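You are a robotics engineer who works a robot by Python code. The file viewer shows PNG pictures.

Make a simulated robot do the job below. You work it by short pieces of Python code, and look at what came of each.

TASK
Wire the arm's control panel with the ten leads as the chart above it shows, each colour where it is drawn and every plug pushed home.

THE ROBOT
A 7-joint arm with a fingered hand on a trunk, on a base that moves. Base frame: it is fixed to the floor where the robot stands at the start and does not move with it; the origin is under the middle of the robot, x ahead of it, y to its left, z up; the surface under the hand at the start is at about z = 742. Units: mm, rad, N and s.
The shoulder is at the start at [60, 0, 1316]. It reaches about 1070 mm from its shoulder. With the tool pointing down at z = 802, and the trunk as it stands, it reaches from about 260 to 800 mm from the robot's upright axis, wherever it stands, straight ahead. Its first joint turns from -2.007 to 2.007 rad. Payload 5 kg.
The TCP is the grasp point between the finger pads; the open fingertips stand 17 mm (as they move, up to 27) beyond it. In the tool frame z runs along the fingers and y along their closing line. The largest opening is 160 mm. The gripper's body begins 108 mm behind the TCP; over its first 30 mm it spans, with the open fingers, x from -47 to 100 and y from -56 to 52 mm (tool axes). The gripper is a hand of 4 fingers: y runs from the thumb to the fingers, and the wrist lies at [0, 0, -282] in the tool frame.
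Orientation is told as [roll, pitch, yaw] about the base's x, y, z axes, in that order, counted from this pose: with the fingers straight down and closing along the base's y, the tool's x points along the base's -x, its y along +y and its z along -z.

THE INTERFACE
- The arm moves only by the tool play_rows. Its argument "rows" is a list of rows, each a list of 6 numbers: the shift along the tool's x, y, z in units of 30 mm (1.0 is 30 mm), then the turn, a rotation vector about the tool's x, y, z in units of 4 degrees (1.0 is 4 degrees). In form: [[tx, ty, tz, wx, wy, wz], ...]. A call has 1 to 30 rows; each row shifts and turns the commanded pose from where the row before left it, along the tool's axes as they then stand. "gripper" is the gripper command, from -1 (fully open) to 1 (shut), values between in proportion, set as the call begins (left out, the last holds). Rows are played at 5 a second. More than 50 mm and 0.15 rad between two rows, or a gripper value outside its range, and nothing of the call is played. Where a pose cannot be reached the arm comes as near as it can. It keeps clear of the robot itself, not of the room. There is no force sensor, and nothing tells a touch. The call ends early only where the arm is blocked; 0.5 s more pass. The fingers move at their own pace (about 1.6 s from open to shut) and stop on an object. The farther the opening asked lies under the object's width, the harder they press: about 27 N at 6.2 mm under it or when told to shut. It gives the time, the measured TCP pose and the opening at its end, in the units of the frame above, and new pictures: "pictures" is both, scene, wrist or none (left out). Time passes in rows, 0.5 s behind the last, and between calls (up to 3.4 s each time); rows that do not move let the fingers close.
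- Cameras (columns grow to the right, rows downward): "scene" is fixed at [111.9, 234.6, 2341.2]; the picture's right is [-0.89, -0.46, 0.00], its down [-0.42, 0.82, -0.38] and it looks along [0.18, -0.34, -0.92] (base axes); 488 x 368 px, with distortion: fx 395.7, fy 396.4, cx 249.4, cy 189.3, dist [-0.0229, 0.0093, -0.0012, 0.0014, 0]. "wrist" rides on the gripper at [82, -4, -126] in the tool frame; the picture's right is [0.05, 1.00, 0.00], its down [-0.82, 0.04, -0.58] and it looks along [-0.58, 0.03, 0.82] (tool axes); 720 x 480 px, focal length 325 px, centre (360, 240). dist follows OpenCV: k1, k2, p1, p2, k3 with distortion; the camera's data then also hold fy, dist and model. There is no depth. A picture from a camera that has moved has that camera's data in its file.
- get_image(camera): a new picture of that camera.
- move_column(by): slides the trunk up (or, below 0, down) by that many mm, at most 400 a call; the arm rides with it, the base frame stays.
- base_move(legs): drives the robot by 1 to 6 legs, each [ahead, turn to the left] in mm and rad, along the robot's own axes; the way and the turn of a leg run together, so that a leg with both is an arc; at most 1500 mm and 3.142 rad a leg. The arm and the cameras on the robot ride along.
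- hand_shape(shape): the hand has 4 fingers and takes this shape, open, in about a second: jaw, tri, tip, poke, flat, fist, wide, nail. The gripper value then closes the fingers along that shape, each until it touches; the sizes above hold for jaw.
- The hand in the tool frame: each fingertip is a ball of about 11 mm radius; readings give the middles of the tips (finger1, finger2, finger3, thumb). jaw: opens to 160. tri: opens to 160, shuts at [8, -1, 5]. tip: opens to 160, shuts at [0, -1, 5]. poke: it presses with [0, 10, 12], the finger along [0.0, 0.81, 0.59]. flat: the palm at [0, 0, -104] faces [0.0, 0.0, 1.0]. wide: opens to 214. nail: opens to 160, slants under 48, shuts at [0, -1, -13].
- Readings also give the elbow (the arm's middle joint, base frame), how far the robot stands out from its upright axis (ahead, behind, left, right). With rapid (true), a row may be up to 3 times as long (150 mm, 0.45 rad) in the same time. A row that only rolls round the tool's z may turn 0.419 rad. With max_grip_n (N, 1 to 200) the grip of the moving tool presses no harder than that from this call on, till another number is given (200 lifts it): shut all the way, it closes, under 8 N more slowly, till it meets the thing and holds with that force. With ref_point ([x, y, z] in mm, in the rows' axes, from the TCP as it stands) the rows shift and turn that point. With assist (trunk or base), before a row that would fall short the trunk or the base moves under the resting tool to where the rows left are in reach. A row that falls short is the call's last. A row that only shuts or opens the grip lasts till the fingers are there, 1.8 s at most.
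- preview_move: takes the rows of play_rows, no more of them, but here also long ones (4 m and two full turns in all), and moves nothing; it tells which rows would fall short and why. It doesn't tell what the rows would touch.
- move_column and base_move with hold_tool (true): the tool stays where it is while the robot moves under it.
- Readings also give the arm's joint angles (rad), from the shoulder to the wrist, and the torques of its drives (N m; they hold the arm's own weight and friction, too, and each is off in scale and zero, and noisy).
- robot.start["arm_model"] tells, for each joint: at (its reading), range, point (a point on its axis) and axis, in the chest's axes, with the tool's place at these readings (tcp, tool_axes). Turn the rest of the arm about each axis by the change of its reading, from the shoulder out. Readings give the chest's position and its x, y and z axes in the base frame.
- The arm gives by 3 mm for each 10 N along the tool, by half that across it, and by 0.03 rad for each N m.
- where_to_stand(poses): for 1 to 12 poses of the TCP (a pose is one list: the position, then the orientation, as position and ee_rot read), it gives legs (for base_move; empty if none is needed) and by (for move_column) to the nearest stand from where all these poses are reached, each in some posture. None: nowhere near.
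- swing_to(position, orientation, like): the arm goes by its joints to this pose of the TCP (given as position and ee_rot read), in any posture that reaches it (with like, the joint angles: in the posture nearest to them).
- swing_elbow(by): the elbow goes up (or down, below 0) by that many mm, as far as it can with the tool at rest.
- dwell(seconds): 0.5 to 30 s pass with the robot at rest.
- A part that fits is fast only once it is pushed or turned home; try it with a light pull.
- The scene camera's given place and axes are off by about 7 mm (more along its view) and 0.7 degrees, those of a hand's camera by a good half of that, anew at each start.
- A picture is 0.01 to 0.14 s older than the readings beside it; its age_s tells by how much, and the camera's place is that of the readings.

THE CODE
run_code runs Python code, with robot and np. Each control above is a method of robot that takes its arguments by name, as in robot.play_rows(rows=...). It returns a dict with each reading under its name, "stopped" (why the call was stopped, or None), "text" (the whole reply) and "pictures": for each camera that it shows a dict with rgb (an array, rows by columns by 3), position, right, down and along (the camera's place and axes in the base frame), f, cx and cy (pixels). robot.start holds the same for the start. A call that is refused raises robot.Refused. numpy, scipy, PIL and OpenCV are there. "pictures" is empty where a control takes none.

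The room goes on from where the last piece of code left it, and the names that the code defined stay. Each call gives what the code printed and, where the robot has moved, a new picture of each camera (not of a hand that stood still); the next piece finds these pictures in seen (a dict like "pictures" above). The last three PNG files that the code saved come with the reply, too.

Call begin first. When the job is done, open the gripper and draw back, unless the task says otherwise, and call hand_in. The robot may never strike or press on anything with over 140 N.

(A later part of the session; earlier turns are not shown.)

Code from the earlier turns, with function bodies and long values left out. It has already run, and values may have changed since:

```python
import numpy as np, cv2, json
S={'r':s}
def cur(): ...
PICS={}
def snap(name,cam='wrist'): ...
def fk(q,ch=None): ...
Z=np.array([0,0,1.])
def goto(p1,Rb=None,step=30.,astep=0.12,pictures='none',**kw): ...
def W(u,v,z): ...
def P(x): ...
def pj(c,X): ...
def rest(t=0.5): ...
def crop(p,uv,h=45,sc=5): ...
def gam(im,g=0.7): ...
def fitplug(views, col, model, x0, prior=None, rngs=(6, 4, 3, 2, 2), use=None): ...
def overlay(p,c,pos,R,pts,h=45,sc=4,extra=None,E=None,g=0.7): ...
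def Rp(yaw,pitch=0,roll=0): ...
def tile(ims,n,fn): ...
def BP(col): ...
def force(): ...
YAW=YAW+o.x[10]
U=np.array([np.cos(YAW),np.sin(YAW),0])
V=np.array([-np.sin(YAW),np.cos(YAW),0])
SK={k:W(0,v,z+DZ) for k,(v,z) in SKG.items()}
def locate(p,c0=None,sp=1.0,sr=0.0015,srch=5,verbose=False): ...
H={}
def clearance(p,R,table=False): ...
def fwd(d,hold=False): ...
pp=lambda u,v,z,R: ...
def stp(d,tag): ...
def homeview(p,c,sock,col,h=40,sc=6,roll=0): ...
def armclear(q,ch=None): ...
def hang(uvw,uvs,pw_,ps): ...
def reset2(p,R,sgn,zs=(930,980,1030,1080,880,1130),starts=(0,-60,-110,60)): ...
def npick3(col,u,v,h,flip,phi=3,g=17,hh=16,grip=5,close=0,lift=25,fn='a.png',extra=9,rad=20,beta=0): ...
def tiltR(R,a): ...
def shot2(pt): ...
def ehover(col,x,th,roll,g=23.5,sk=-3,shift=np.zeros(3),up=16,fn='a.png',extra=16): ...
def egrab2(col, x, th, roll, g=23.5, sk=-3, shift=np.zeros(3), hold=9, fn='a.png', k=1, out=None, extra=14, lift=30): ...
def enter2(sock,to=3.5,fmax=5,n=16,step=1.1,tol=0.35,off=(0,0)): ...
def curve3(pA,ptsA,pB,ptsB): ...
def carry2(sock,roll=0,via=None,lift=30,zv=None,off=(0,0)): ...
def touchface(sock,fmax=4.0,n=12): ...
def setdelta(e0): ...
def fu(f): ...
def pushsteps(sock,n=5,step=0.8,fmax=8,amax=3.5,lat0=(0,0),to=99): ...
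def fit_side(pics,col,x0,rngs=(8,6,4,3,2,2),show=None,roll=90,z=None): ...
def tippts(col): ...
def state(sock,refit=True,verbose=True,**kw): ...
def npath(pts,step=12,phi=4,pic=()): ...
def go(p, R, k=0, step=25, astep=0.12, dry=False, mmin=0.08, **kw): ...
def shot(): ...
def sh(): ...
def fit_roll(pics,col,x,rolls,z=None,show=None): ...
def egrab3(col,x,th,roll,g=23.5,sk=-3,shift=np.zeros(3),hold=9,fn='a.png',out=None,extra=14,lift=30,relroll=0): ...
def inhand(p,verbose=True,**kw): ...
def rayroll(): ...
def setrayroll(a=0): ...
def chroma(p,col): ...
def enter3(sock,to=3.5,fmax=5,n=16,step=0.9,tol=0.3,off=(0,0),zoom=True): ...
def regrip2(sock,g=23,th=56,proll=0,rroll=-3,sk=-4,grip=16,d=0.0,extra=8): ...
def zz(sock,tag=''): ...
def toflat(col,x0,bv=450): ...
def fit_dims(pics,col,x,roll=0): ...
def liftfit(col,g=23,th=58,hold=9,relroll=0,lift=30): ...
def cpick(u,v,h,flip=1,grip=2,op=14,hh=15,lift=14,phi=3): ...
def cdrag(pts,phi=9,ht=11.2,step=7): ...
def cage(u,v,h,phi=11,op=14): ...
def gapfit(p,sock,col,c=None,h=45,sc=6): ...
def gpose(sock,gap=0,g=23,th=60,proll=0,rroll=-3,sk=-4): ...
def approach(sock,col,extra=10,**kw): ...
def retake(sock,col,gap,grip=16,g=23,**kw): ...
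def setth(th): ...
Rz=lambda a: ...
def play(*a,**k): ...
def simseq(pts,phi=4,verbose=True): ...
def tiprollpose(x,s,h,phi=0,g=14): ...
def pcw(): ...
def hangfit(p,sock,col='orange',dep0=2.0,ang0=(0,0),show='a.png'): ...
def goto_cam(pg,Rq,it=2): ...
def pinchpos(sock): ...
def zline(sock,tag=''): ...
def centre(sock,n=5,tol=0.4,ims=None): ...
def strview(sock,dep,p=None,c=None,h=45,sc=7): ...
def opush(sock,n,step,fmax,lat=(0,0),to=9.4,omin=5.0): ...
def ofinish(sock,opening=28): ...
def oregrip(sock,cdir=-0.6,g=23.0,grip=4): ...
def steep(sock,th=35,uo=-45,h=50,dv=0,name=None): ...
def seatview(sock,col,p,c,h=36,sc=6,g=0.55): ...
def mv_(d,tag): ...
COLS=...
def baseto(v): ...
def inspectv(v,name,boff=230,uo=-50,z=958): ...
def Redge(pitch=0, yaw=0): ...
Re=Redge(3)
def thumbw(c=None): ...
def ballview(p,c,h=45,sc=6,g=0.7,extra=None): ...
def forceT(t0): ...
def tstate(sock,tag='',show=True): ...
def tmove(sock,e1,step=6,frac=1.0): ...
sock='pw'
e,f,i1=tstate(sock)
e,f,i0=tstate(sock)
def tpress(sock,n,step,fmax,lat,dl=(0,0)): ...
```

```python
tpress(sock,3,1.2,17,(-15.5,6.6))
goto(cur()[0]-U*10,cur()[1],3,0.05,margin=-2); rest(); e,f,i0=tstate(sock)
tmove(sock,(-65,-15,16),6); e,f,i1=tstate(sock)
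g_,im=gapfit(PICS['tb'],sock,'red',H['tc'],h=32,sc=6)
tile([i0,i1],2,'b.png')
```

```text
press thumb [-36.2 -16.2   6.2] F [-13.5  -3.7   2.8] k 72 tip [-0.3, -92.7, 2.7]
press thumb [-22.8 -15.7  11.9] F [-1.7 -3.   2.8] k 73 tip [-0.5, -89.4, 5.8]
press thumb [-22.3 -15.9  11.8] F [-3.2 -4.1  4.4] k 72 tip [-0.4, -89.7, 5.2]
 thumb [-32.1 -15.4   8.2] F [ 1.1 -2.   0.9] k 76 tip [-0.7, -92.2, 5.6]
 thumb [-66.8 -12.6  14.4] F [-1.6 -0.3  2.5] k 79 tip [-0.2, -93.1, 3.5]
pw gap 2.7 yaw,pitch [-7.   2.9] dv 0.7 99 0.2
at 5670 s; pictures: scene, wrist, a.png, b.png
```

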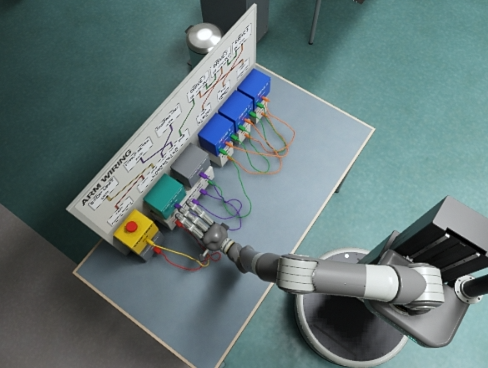

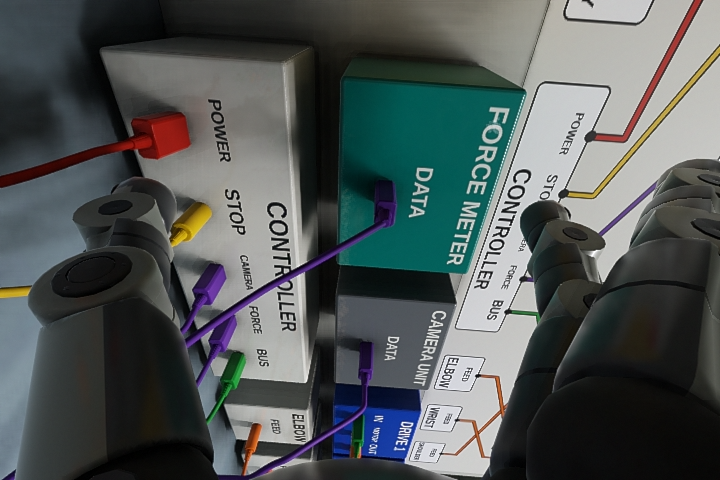

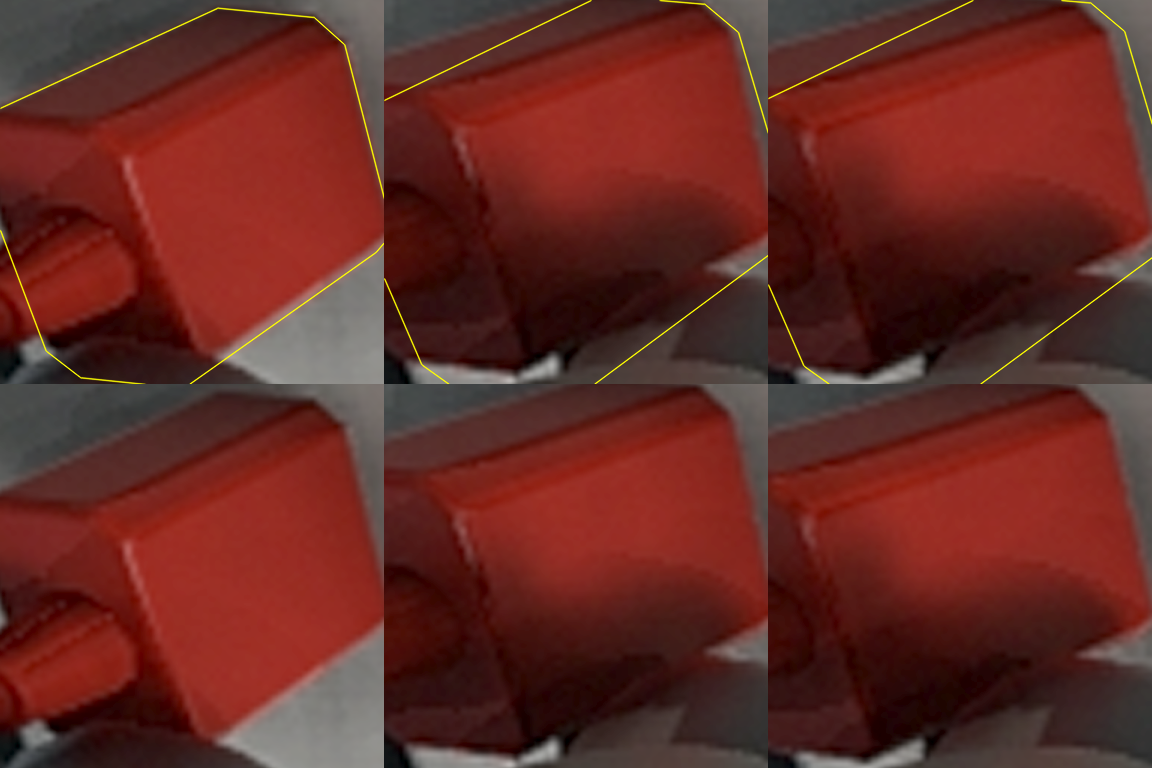

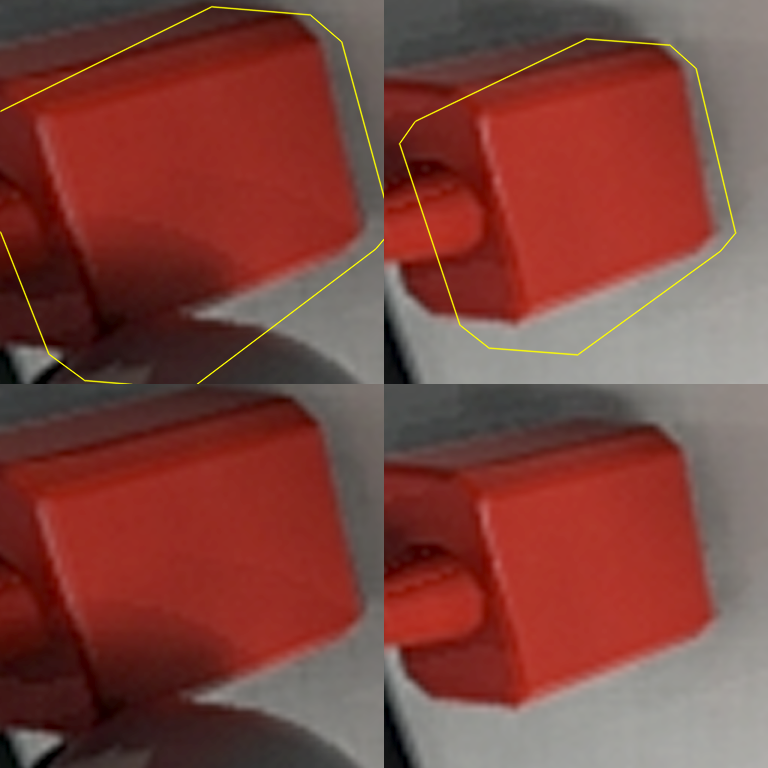

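```python
def hardfit(p,sock,c,col=None):
    col=col or COLS[sock]
    model=lambda y:(SK[sock]+U*y[0]+V*y[3],Rp(YAW+y[1],y[2]),BP(col))
    use=lambda X,xy:~((X[:,0]<-26)&(np.abs(X[:,1])<4.5))
    y,inf=fitplug([(p,c)],col,model,np.zeros(4),lambda y:np.r_[y[0]/10,y[1]/.1,y[2]/.04,np.full(25,y[3]/1.5)],(7,5,3,2,2),use)
    return y,inf
def tstate(sock,tag='',fit=True):
    p=snap('tb'); c,k=locate(p); e=P(thumbw(c))-P(SK[sock]); H['te']=e; H['tc']=c
    f=forceT(H['t0']); col=COLS[sock]; y,inf=hardfit(p,sock,c); H['ty']=y
    print(tag,'thumb',e.round(1),'F',f,'k',k,'| gap %.1f yaw %.1f pitch %.1f dv %.1f n %d med %.2f'%(-y[0],np.degrees(y[1]),np.degrees(y[2]),y[3],inf['n'],inf['med']))
    im=np.vstack([overlay(p,c,SK[sock],Rp(YAW),BP(col),h=48,sc=4,g=0.7),gam(crop(p,pj(c,SK[sock]+BP(col)@Rp(YAW).T).mean(0),48,4),0.7)])
    return e,f,im
def tpress(sock,n,step,fmax,lat,dl=(0,0),latend=None):
    ims=[]; lat=np.array(lat,float)
    for i in range(n):
        lat=lat+dl
        if latend is not None and abs(lat[0])>abs(latend): lat[0]=latend
        u0_=H['te'][0]; l=np.clip(0.5*(lat-H['te'][1:]),-.6,.6); goto(cur()[0]+U*step+V*l[0]+Z*l[1],cur()[1],3,0.05,margin=-2); rest()
        e,f,im=tstate(sock,'press'); ims.append(im)
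        if f[0]<-fmax: break
        if e[0]-u0_>4.5: print('SLIP'); break
    tile(ims[-5:],len(ims[-5:]),'a.png')
H['t0']=force()[1]; tstate(sock)
tmove(sock,(-52,-10.3,2.5),4); e,f,i0=tstate(sock)
tmove(sock,(-46,-10.3,1.5),3); H['t0']=(force()[1]+(rest(),force()[1])[1])/2; e,f,i0=tstate(sock)
tpress(sock,6,1.5,4,(-10.3,1.5))
```

```text
thumb [-66.8 -12.6  14.4] F [0. 0. 0.] k 79 | gap 2.7 yaw -7.4 pitch 3.0 dv 0.6 n 96 med 0.22
 thumb [-52.  -10.5   3. ] F [ 3.1  0.2 -3. ] k 78 | gap 2.6 yaw -6.7 pitch 3.0 dv 0.6 n 102 med 0.28
 thumb [-46.3  -9.6   1. ] F [-0.1 -0.2  0.4] k 76 | gap 2.6 yaw -6.5 pitch 2.7 dv 0.7 n 90 med 0.38
press thumb [-44.4 -10.1   1. ] F [-0.7 -0.3  0.9] k 77 | gap 2.6 yaw -6.3 pitch 2.8 dv 0.6 n 89 med 0.33
press thumb [-42.9 -10.4   2.8] F [-2.1 -0.3  1.1] k 77 | gap 2.5 yaw -5.8 pitch 2.6 dv 0.6 n 87 med 0.25
press thumb [-41.9 -11.7   0.4] F [-1.4 -0.2 -0.1] k 77 | gap 2.4 yaw -5.7 pitch 2.0 dv 0.6 n 91 med 0.20
press thumb [-41.5  -9.3   1.3] F [-2.1 -0.8 -0.7] k 77 | gap 1.8 yaw -6.6 pitch 0.4 dv 0.6 n 88 med 0.21
press thumb [-41.2 -10.6   1. ] F [-5.7 -1.6  0.8] k 76 | gap 1.7 yaw -5.8 pitch 0.2 dv 0.4 n 82 med 0.21
at 5680 s; pictures: scene, wrist, a.png
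```

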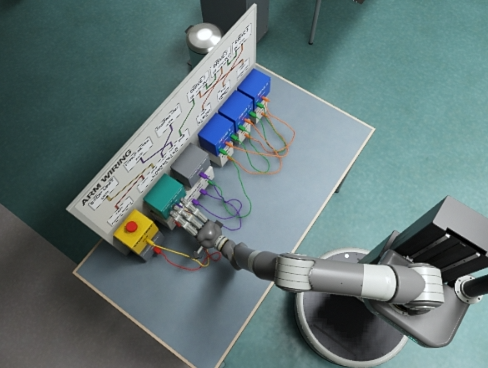

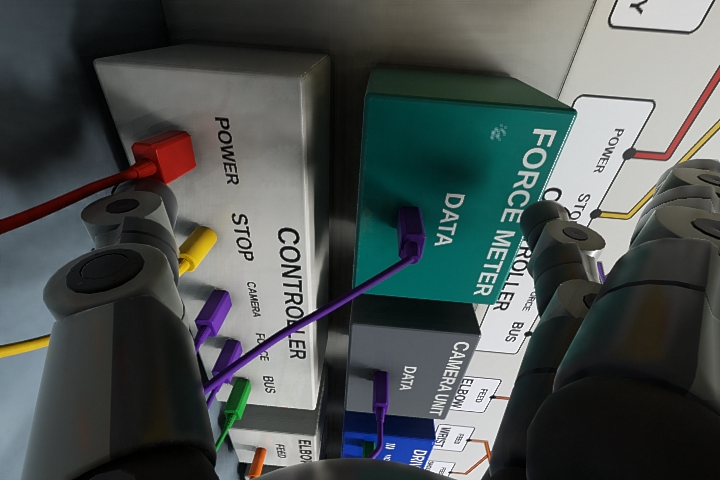

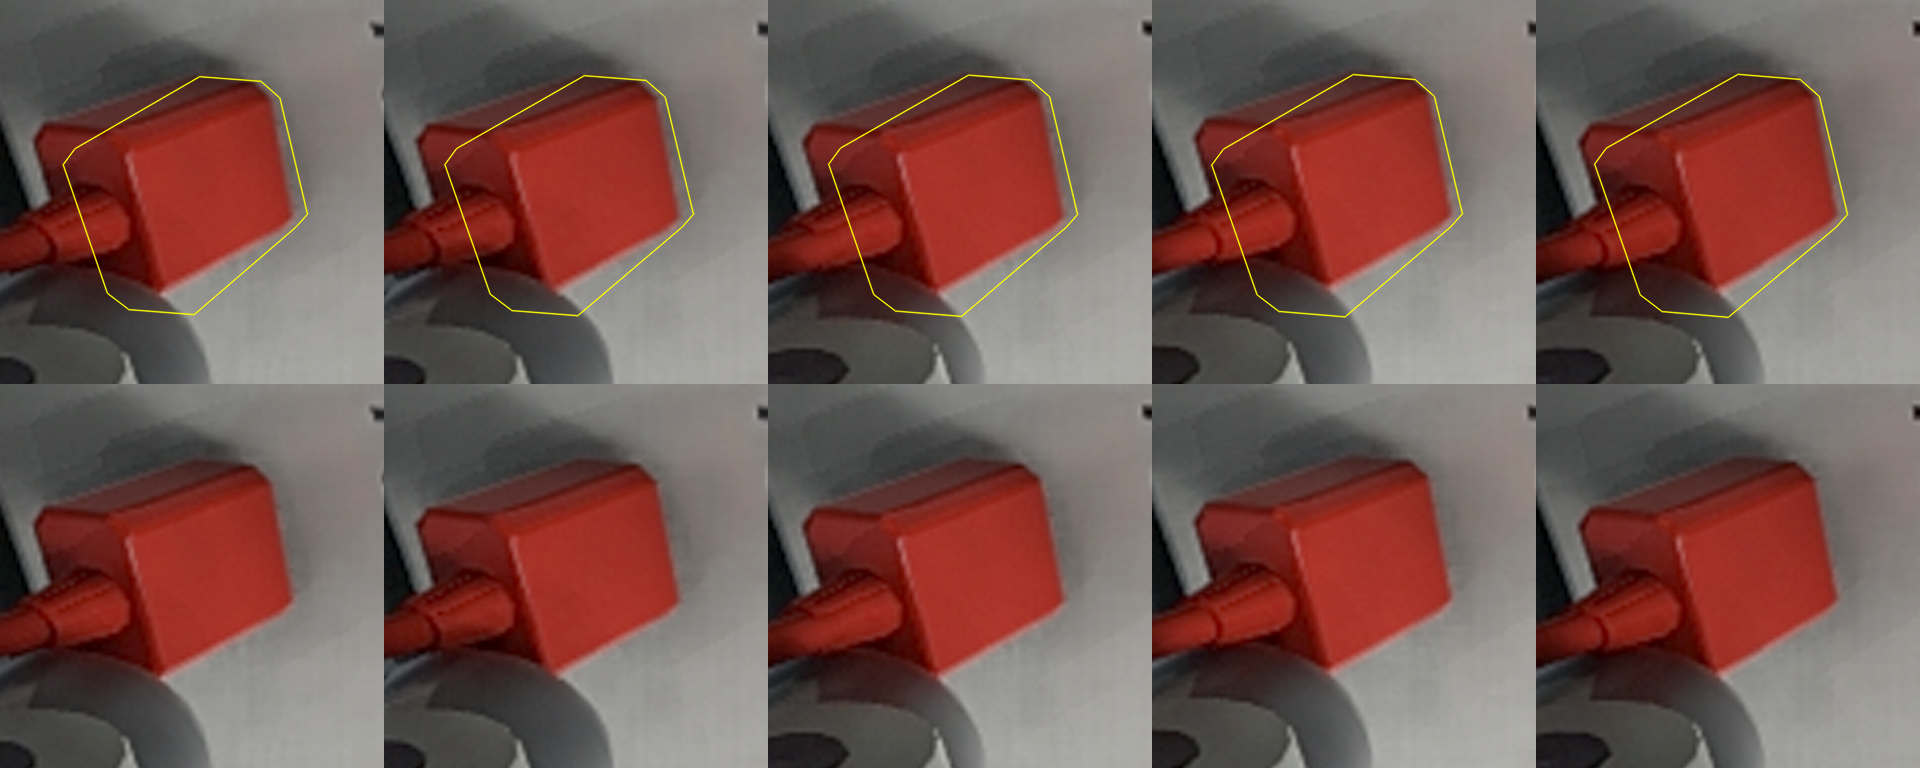

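```python
def tpress2(sock,n,step,fmax,off,zt=1.0,cap=None,side=-1):
    ims=[]
    for i in range(n):
        y=H['ty']; rc=y[3]-28*np.sin(y[1]); tv_=rc+side*off
        if cap is not None: tv_=side*min(cap,side*tv_)
        u0_=H['te'][0]; l=np.clip(np.array([0.7,0.35])*(np.array([tv_,zt])-H['te'][1:]),-.7,.7); goto(cur()[0]+U*step+V*l[0]+Z*l[1],cur()[1],3,0.05,margin=-2); rest()
        e,f,im=tstate(sock,'press'); ims.append(im)
        if f[0]<-fmax: break
        if e[0]-u0_>4.5: print('SLIP'); break
    tile(ims[-5:],len(ims[-5:]),'a.png')
tpress2(sock,7,1.0,11,14.7,cap=14.0)
```

```text
press thumb [-40.8 -10.7   1.1] F [-8.2 -1.7  2. ] k 77 | gap 1.4 yaw -5.6 pitch -1.0 dv 0.4 n 88 med 0.17
press thumb [-40.  -11.9   1.2] F [-6.1 -1.  -0.2] k 75 | gap 1.3 yaw -3.5 pitch -0.7 dv 0.2 n 83 med 0.19
press thumb [-39.9 -13.3   1.2] F [-7.  -1.3  0.2] k 75 | gap 1.3 yaw -1.3 pitch -0.6 dv -0.0 n 90 med 0.21
press thumb [-39.3 -14.1   0.7] F [-7.7 -1.9  0.1] k 75 | gap 1.3 yaw 0.1 pitch 0.0 dv -0.1 n 89 med 0.18
press thumb [-38.9 -13.8   0.5] F [-7.7 -2.2  0.1] k 75 | gap 1.0 yaw -0.0 pitch 0.3 dv 0.1 n 93 med 0.17
press thumb [-38.4 -14.2   0.1] F [-9.2 -1.8 -0.2] k 75 | gap 0.8 yaw 0.5 pitch 0.3 dv 0.1 n 88 med 0.24
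press thumb [-38.3 -14.    0.6] F [-8.2 -2.2 -0.6] k 75 | gap 0.6 yaw 0.0 pitch -0.1 dv 0.1 n 92 med 0.20
at 5686 s; pictures: scene, wrist, a.png
```

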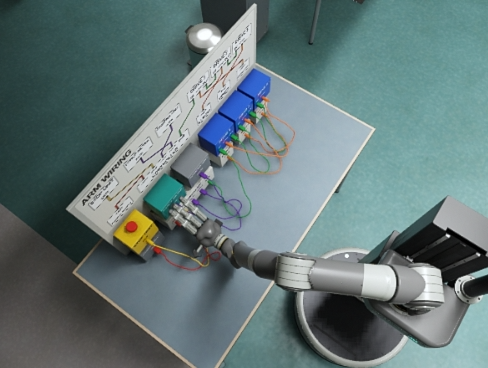

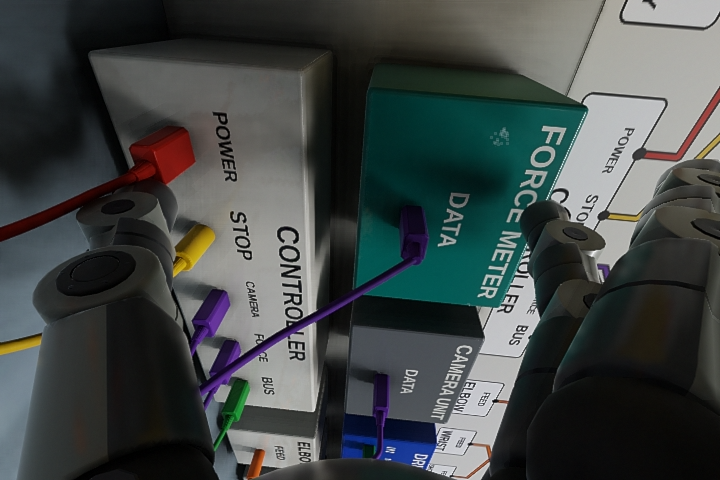

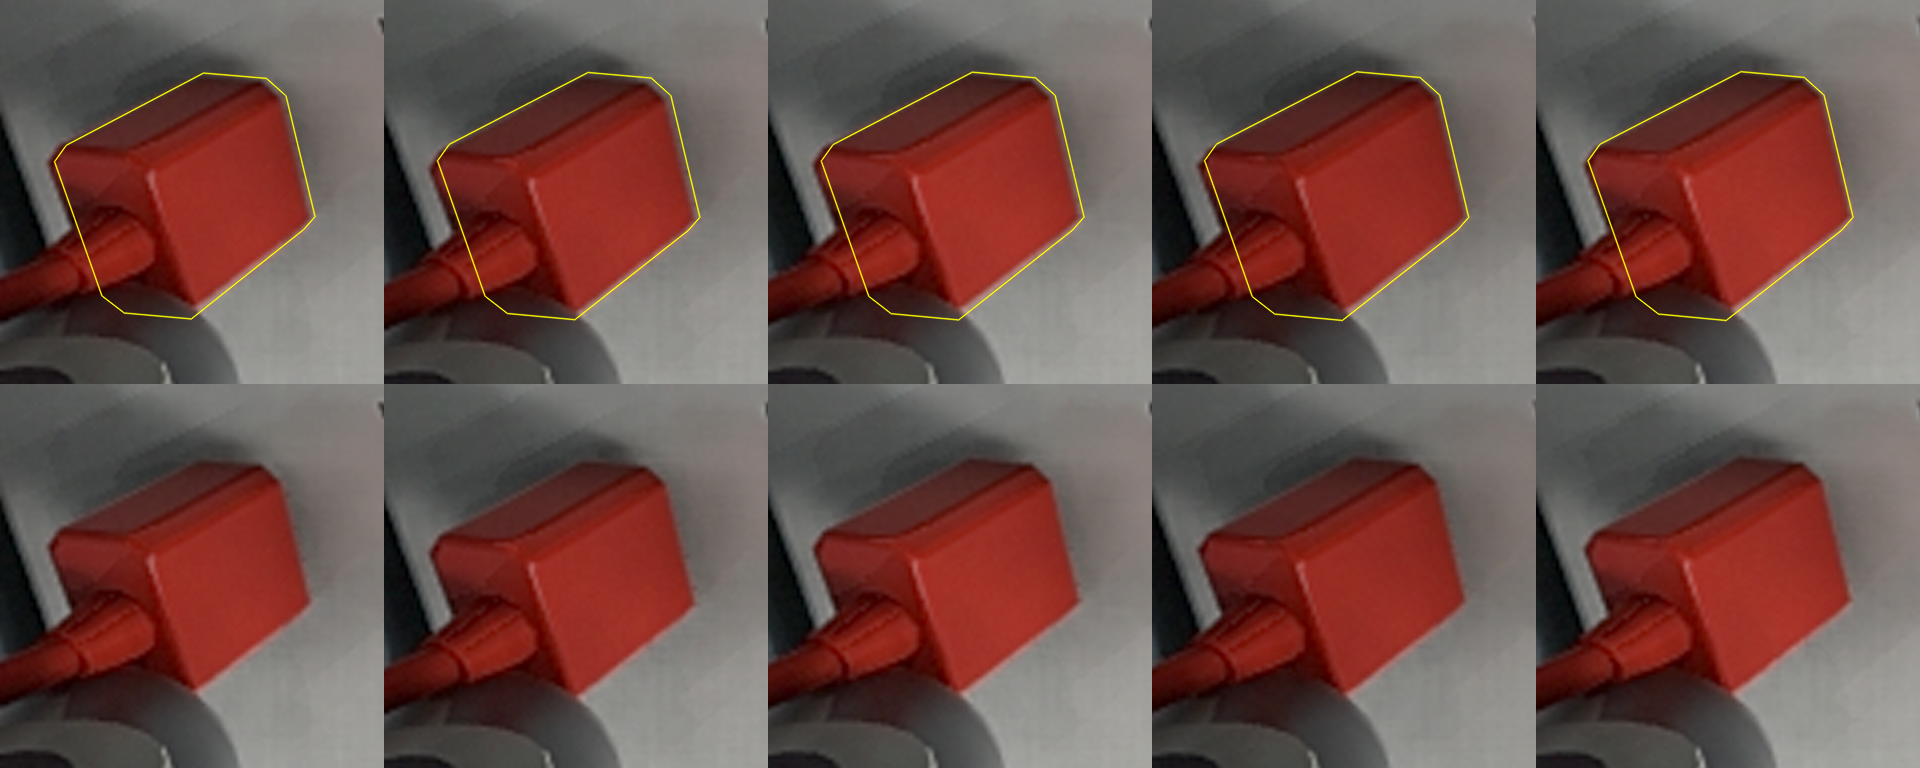

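```python
tpress2(sock,5,1.0,12.5,14.2,zt=0.7,cap=14.0)
```

```text
press thumb [-38.1 -13.7   1.6] F [-10.1  -2.3  -0.3] k 75 | gap 0.6 yaw -0.6 pitch 0.8 dv 0.2 n 92 med 0.19
press thumb [-37.6 -13.9   0.4] F [-14.2  -2.6   1.4] k 74 | gap 0.5 yaw -0.7 pitch 0.4 dv 0.2 n 92 med 0.24
at 5688 s; pictures: scene, wrist, a.png
```

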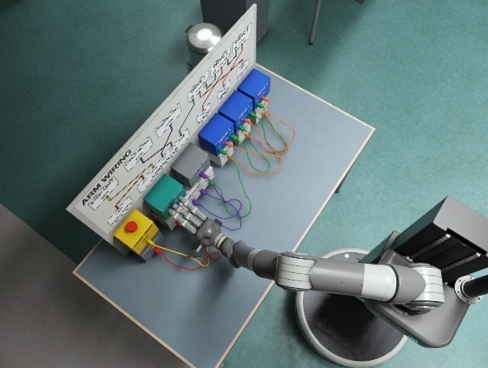

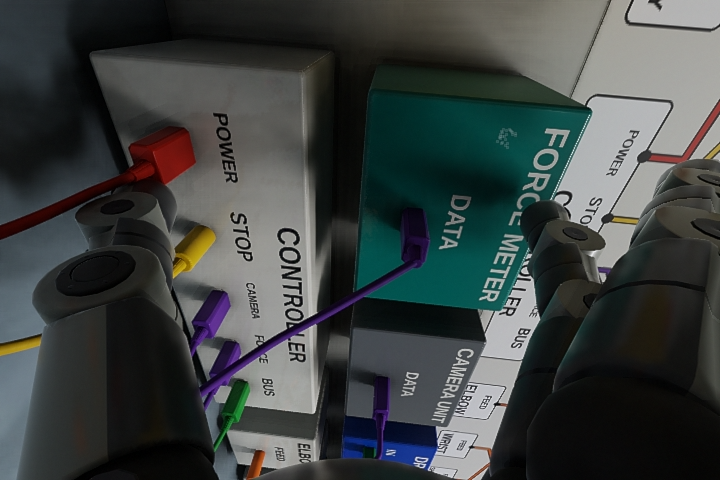

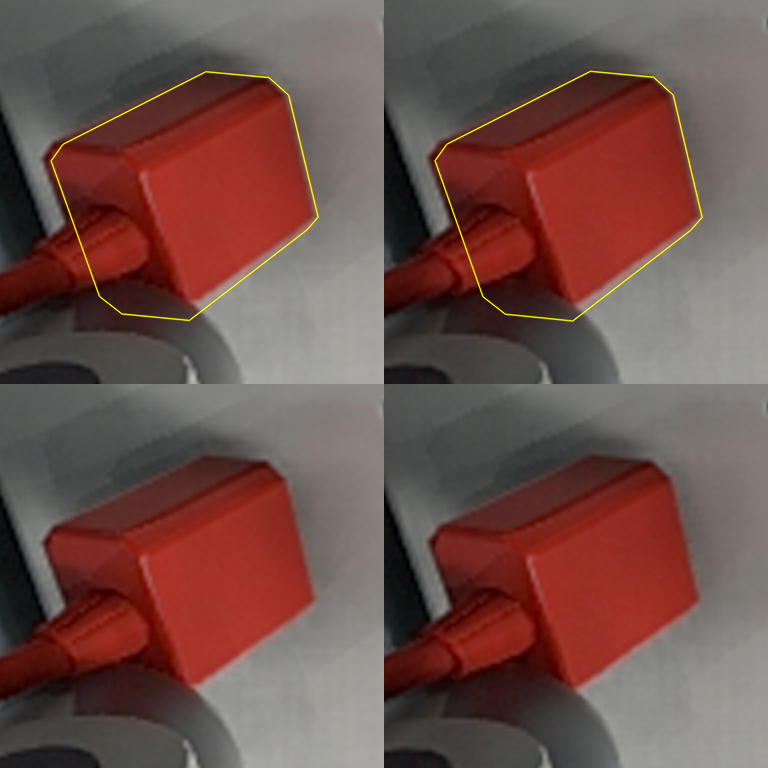

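```python
ims=[]
for d_ in ((0,-0.8,0),(0.3,-0.4,0.6),(0.3,0,-1.0),(0.3,0.3,0.4)):
    goto(cur()[0]+U*d_[0]+V*d_[1]+Z*d_[2],cur()[1],3,0.05,margin=-2); rest(); u0_=H['te'][0]; e,f,im=tstate(sock,'wig'); ims.append(im)
    if e[0]-u0_>3 or f[0]<-19: break
tile(ims,len(ims),'a.png')
```

```text
wig thumb [-37.7 -14.2  -0.1] F [-11.1  -1.2   0.5] k 75 | gap 0.5 yaw -0.5 pitch 0.4 dv 0.2 n 90 med 0.18
wig thumb [-37.7 -14.4   0.4] F [-12.1  -1.1   1.1] k 74 | gap 0.4 yaw -0.5 pitch -0.7 dv 0.1 n 90 med 0.19
wig thumb [-37.6 -14.5   0.5] F [-11.7  -0.9  -0.2] k 74 | gap 0.3 yaw -0.6 pitch -1.3 dv 0.0 n 88 med 0.22
wig thumb [-36.4 -15.6   1.4] F [-12.   -1.5  -0.1] k 74 | gap 0.2 yaw -0.6 pitch -1.4 dv 0.1 n 88 med 0.20
at 5692 s; pictures: scene, wrist, a.png
```

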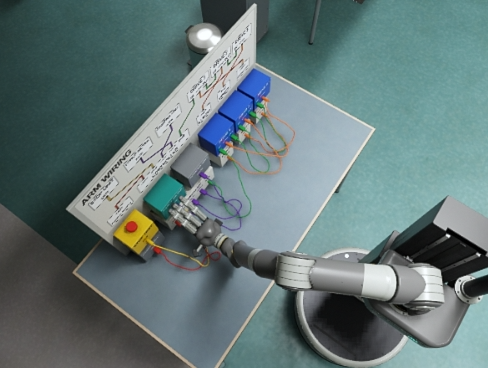

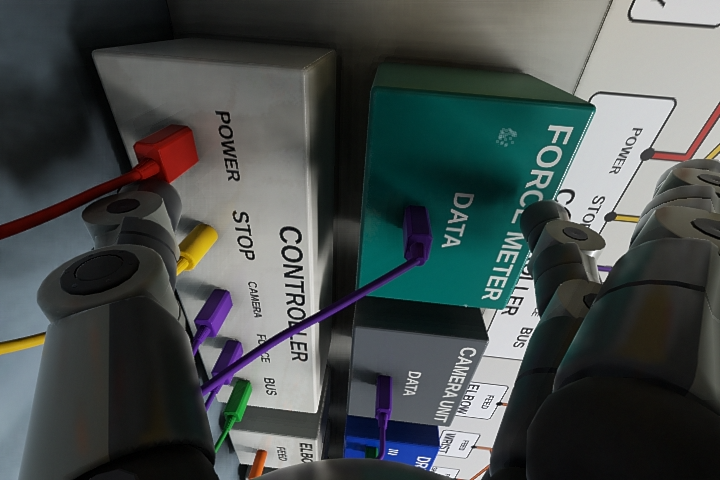

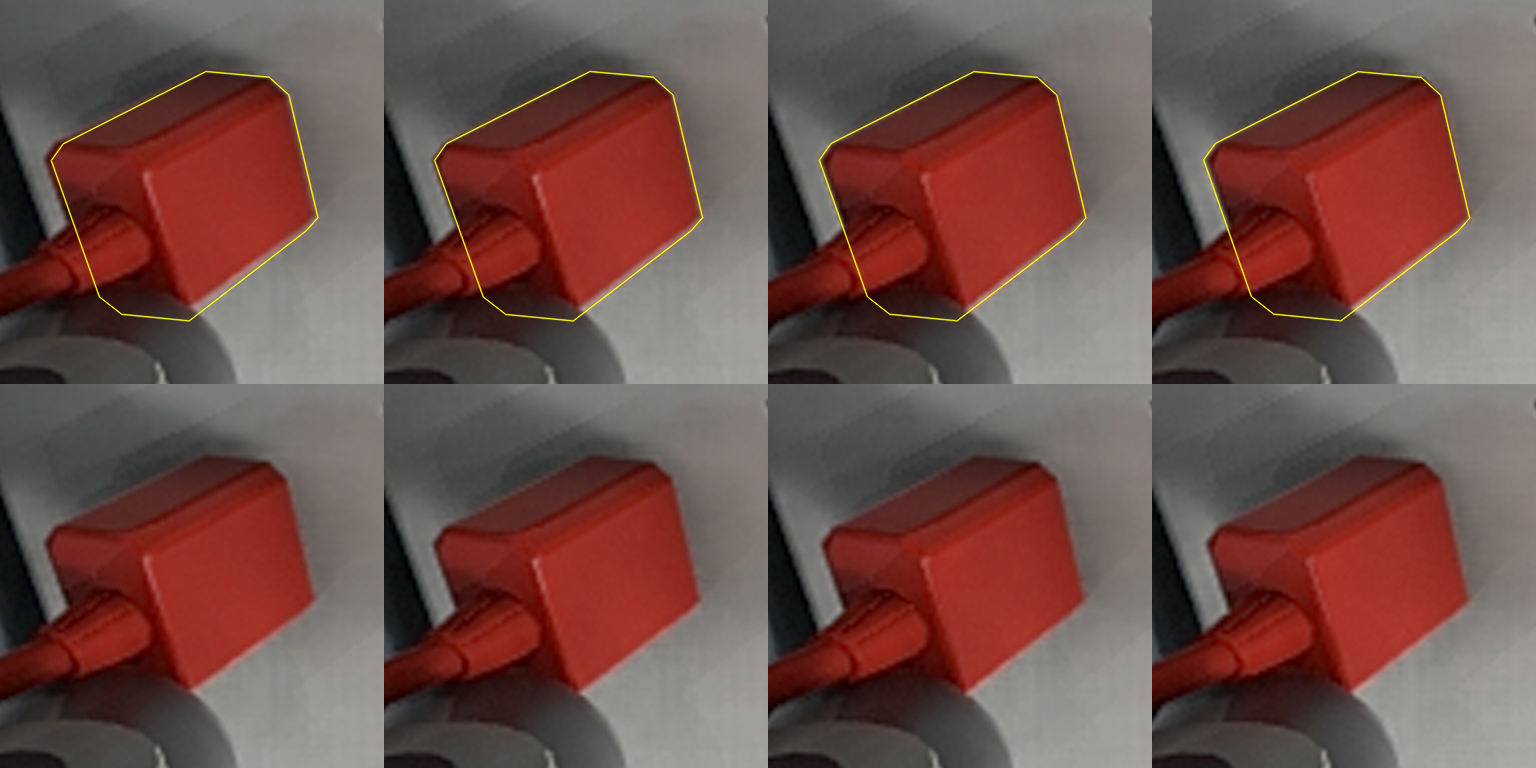

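```python
goto(cur()[0]-U*14,cur()[1],5,0.05,margin=-2); rest(); e,f,i0=tstate(sock)
tmove(sock,(-65,-16,16),6); e,f,i1=tstate(sock)
tmove(sock,(-110,-14,50),10); e,f,i2=tstate(sock)
tile([i0,i1,i2],3,'a.png')
```

```text
thumb [-39.6 -12.9   5.5] F [-0.5 -0.2  0.3] k 76 | gap 0.3 yaw -1.6 pitch -1.3 dv 0.1 n 80 med 0.20
 thumb [-67.2 -15.5  12.7] F [-3.  -0.3  3.1] k 80 | gap 0.3 yaw -1.8 pitch -1.3 dv 0.1 n 94 med 0.19
 thumb [-110.8  -14.    49.9] F [-2.6  0.2  5.1] k 77 | gap 0.4 yaw -1.6 pitch -1.5 dv 0.1 n 80 med 0.16
at 5698 s; pictures: scene, wrist, a.png
```

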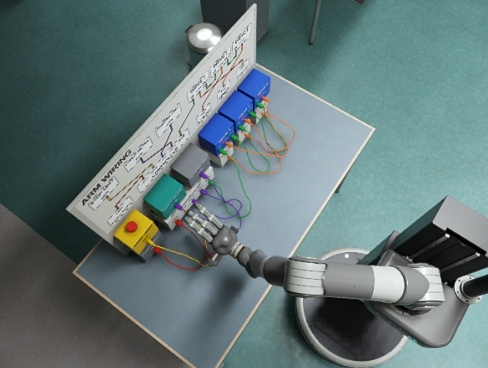

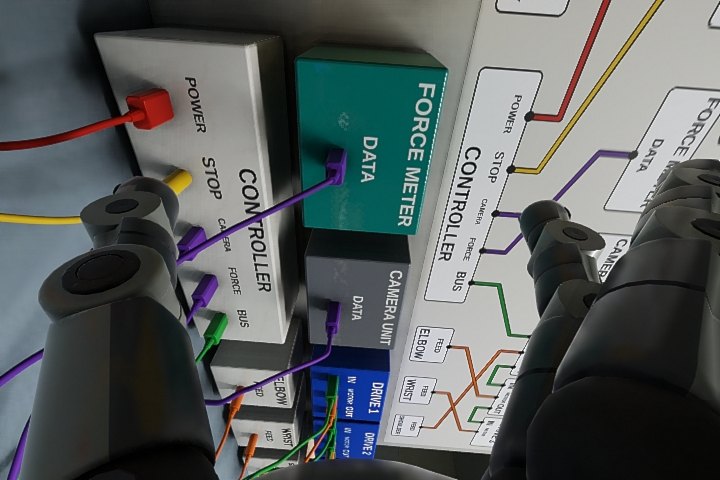

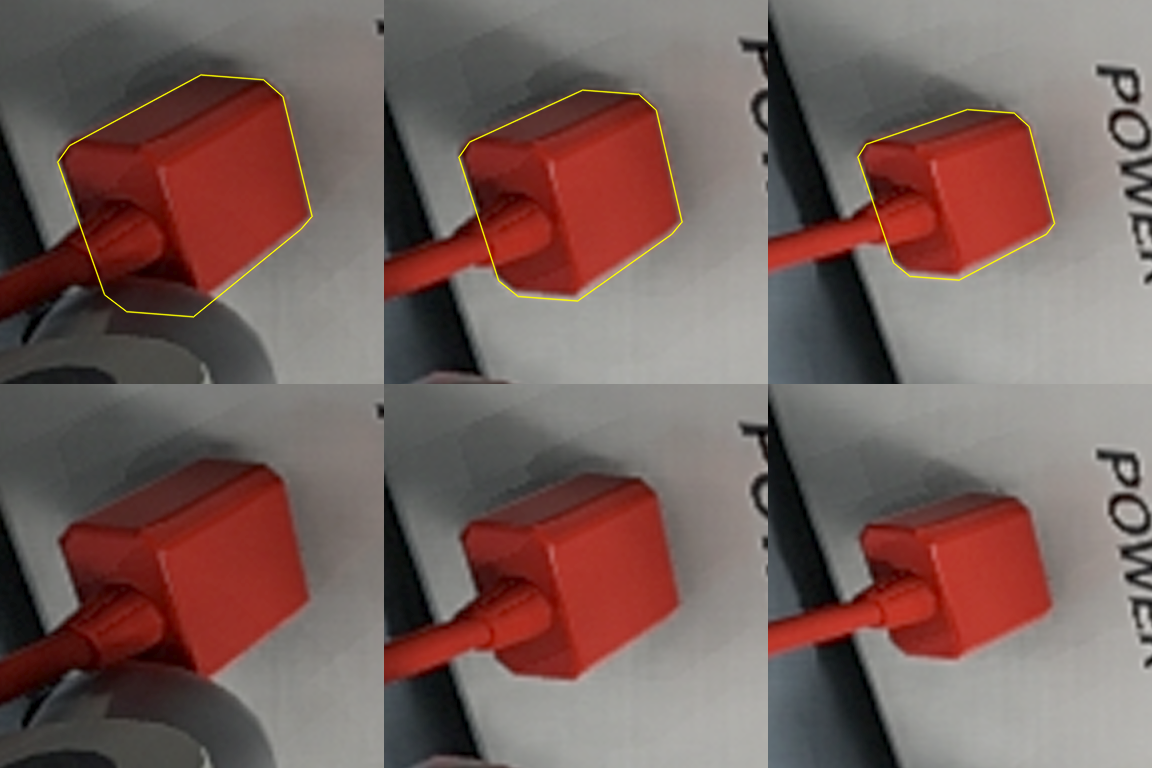

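```python
def fitall(socks,p=None,c=None):
    p=PICS['tb'] if p is None else p; c=H['tc'] if c is None else c
    for s_ in socks:
        try:
            y,inf=hardfit(p,s_,c); print('  ',s_,'gap %.1f yaw %.1f pitch %.1f dv %.1f n %d med %.2f'%(-y[0],np.degrees(y[1]),np.degrees(y[2]),y[3],inf['n'],inf['med']))
        except Exception as e: print(s_,'fail',e)
goto(W(-200,206,1000),Re,15); rest()
fwd(-115); goto(W(-200,85,1000),Re,15); rest(); e,f,i0=tstate('cc'); fitall(['cs','cc','cf']); p1=PICS['tb']
fwd(-110); goto(W(-200,-14,1000),Re,15); rest(); sock='bus'; e,f,i1=tstate('bus'); fitall(['cf','bus']); p2=PICS['tb']
tile([p1['rgb'],p2['rgb']],2,'a.png'); print(np.round(S['r']['joint angles'],2))
```

```text
base [-850.4  -149.63] 88.7 None []
 thumb [-202.5  -21.9  120. ] F [-3.9 -0.5 11.2] k 53 | gap 0.6 yaw -0.9 pitch -2.5 dv -0.6 n 53 med 0.13
   cs gap -0.0 yaw 0.0 pitch 0.0 dv 0.0 n 0 med 9.00
   cc gap 0.6 yaw -0.9 pitch -2.5 dv -0.6 n 53 med 0.13
   cf gap 1.1 yaw 1.6 pitch -1.9 dv -0.1 n 47 med 0.12
base [-853.9  -259.03] 88.9 None []
 thumb [-202.3  -11.1  119.7] F [-4.4 -0.7 10.7] k 51 | gap 2.3 yaw -1.7 pitch -3.0 dv -0.6 n 53 med 0.45
   cf gap 1.0 yaw 2.5 pitch -1.9 dv -0.3 n 40 med 0.09
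   bus gap 2.3 yaw -1.7 pitch -3.0 dv -0.6 n 53 med 0.45
[ 0.82  0.84 -0.28  2.16  0.97 -1.51  0.54]
at 5705 s; pictures: scene, wrist, a.png
```

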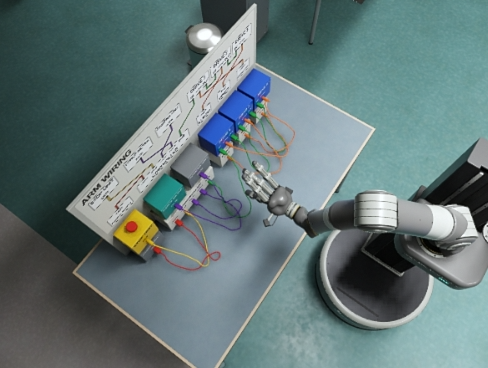

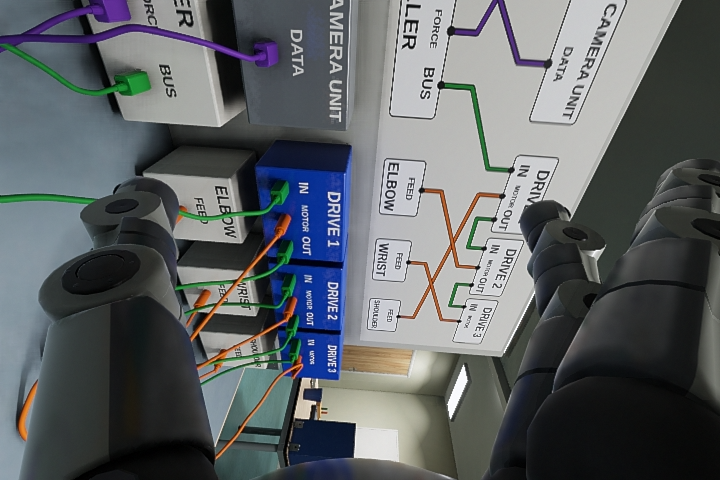

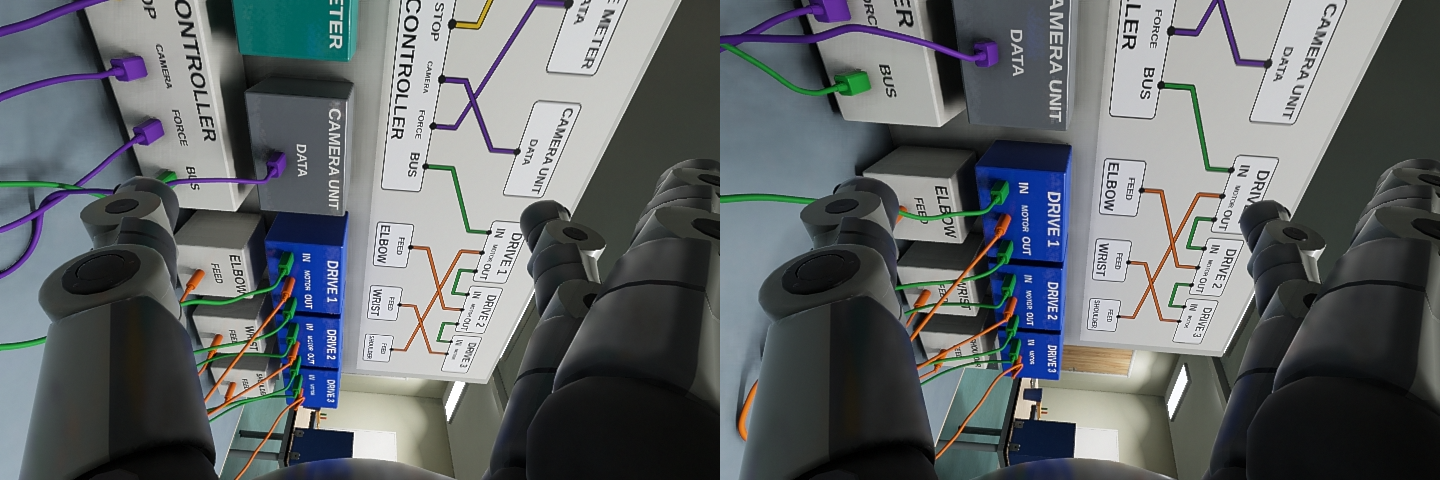

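```python
H['t0']=force()[1]; tstate(sock)
tmove(sock,(-110,-16,50),12); H['t0']=force()[1]; e,f,i0=tstate(sock); fitall(['cf'])
tmove(sock,(-65,-15,14),8); H['t0']=force()[1]; e,f,i1=tstate(sock); fitall(['cf'])
tile([i0,i1],2,'a.png'); print(np.round(S['r']['joint angles'],2), clearance(*cur()))
```

```text
thumb [-202.3  -11.1  119.7] F [0. 0. 0.] k 51 | gap 2.3 yaw -1.0 pitch -2.9 dv -0.3 n 52 med 0.45
 thumb [-109.7  -15.9   50.3] F [0. 0. 0.] k 73 | gap 2.0 yaw -0.8 pitch -2.0 dv -0.2 n 75 med 0.26
   cf gap 0.9 yaw 2.3 pitch -1.2 dv -0.4 n 48 med 0.09
 thumb [-65.3 -15.1  14.5] F [0. 0. 0.] k 81 | gap 2.0 yaw -0.8 pitch -1.8 dv -0.2 n 88 med 0.23
   cf gap 0.7 yaw 2.3 pitch -0.7 dv -0.4 n 63 med 0.11
[ 0.96  1.21 -0.3   1.63  0.86 -1.31  0.47] (np.float64(52.0845653047913), np.int64(18), np.int64(7))
at 5711 s; pictures: scene, wrist, a.png
```

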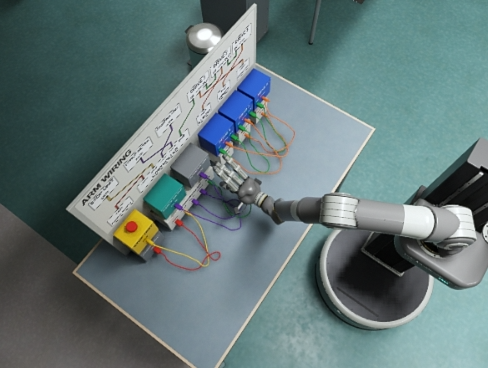

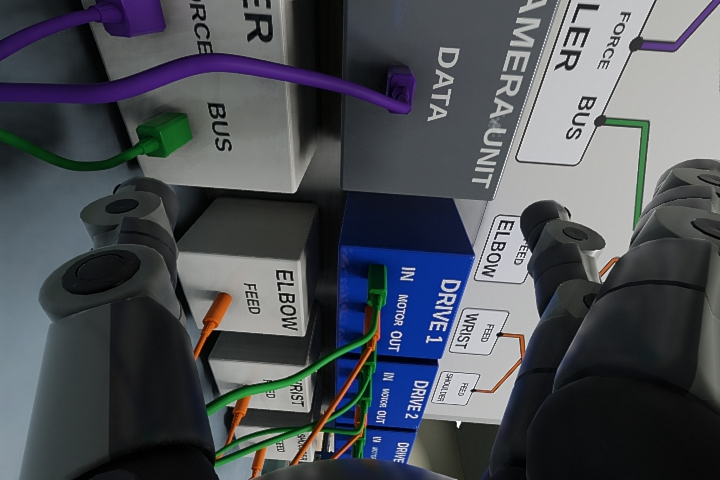

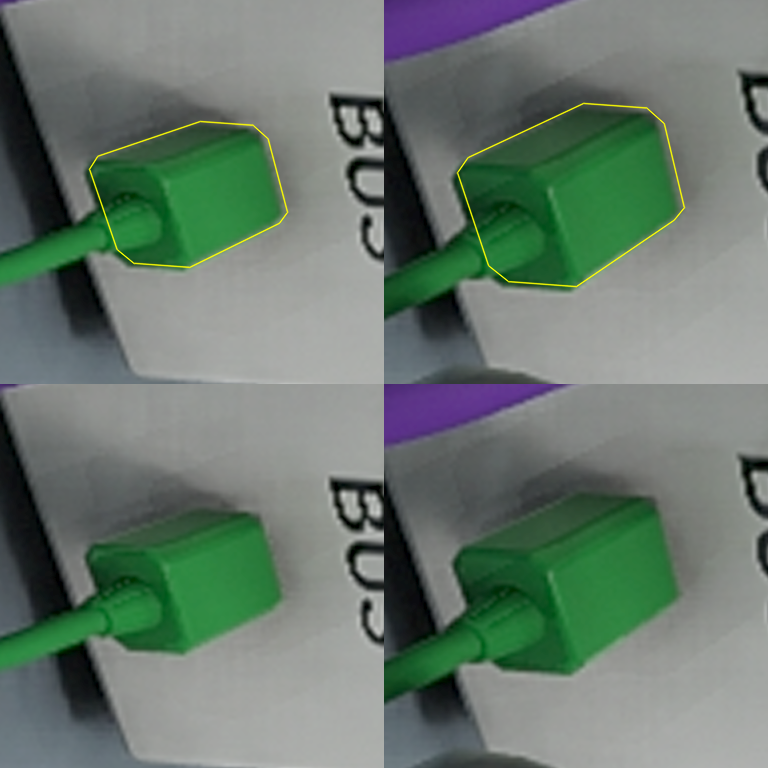

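```python
tmove(sock,(-51,-14.0,2.5),4); e,f,i0=tstate(sock)
tmove(sock,(-44,-13.6,1.8),3); H['t0']=(force()[1]+(rest(),force()[1])[1])/2; e,f,i0=tstate(sock)
tpress(sock,7,1.4,4.5,(-13.3,1.8))
```

```text
thumb [-51.2 -14.6   2.1] F [ 1.2  0.2 -1.2] k 81 | gap 2.0 yaw -0.8 pitch -1.3 dv -0.2 n 94 med 0.23
 thumb [-43.5 -13.1   1.8] F [ 0.9  0.  -0.5] k 83 | gap 2.0 yaw -1.6 pitch -1.4 dv 0.1 n 69 med 0.17
press thumb [-42.8 -13.8   1.6] F [-0.8  0.3 -0.1] k 83 | gap 1.9 yaw -1.5 pitch -1.7 dv 0.1 n 85 med 0.25
press thumb [-40.2 -13.7   1.5] F [-1.3 -0.1  0.3] k 85 | gap 2.0 yaw -2.8 pitch -1.6 dv 0.1 n 83 med 0.17
press thumb [-39.7 -14.    1.1] F [ 1.2  0.5 -2.1] k 84 | gap 2.0 yaw -2.7 pitch -1.8 dv 0.3 n 78 med 0.16
press thumb [-39.  -13.9   0.8] F [-0.4 -0.  -1.6] k 81 | gap 2.0 yaw -3.6 pitch -1.3 dv 0.2 n 84 med 0.16
press thumb [-38.2 -13.7   2.2] F [-3.3 -0.9  0.1] k 82 | gap 1.1 yaw -1.7 pitch 3.2 dv 0.4 n 85 med 0.13
press thumb [-36.6 -14.4   1.6] F [-2.5 -1.3 -1.2] k 83 | gap 1.2 yaw -2.8 pitch 2.2 dv 0.7 n 88 med 0.13
press thumb [-35.1 -13.7   0.9] F [-3.4 -2.   0.1] k 79 | gap -4.0 yaw 9.9 pitch 28.0 dv -0.3 n 79 med 0.39
at 5722 s; pictures: scene, wrist, a.png
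```

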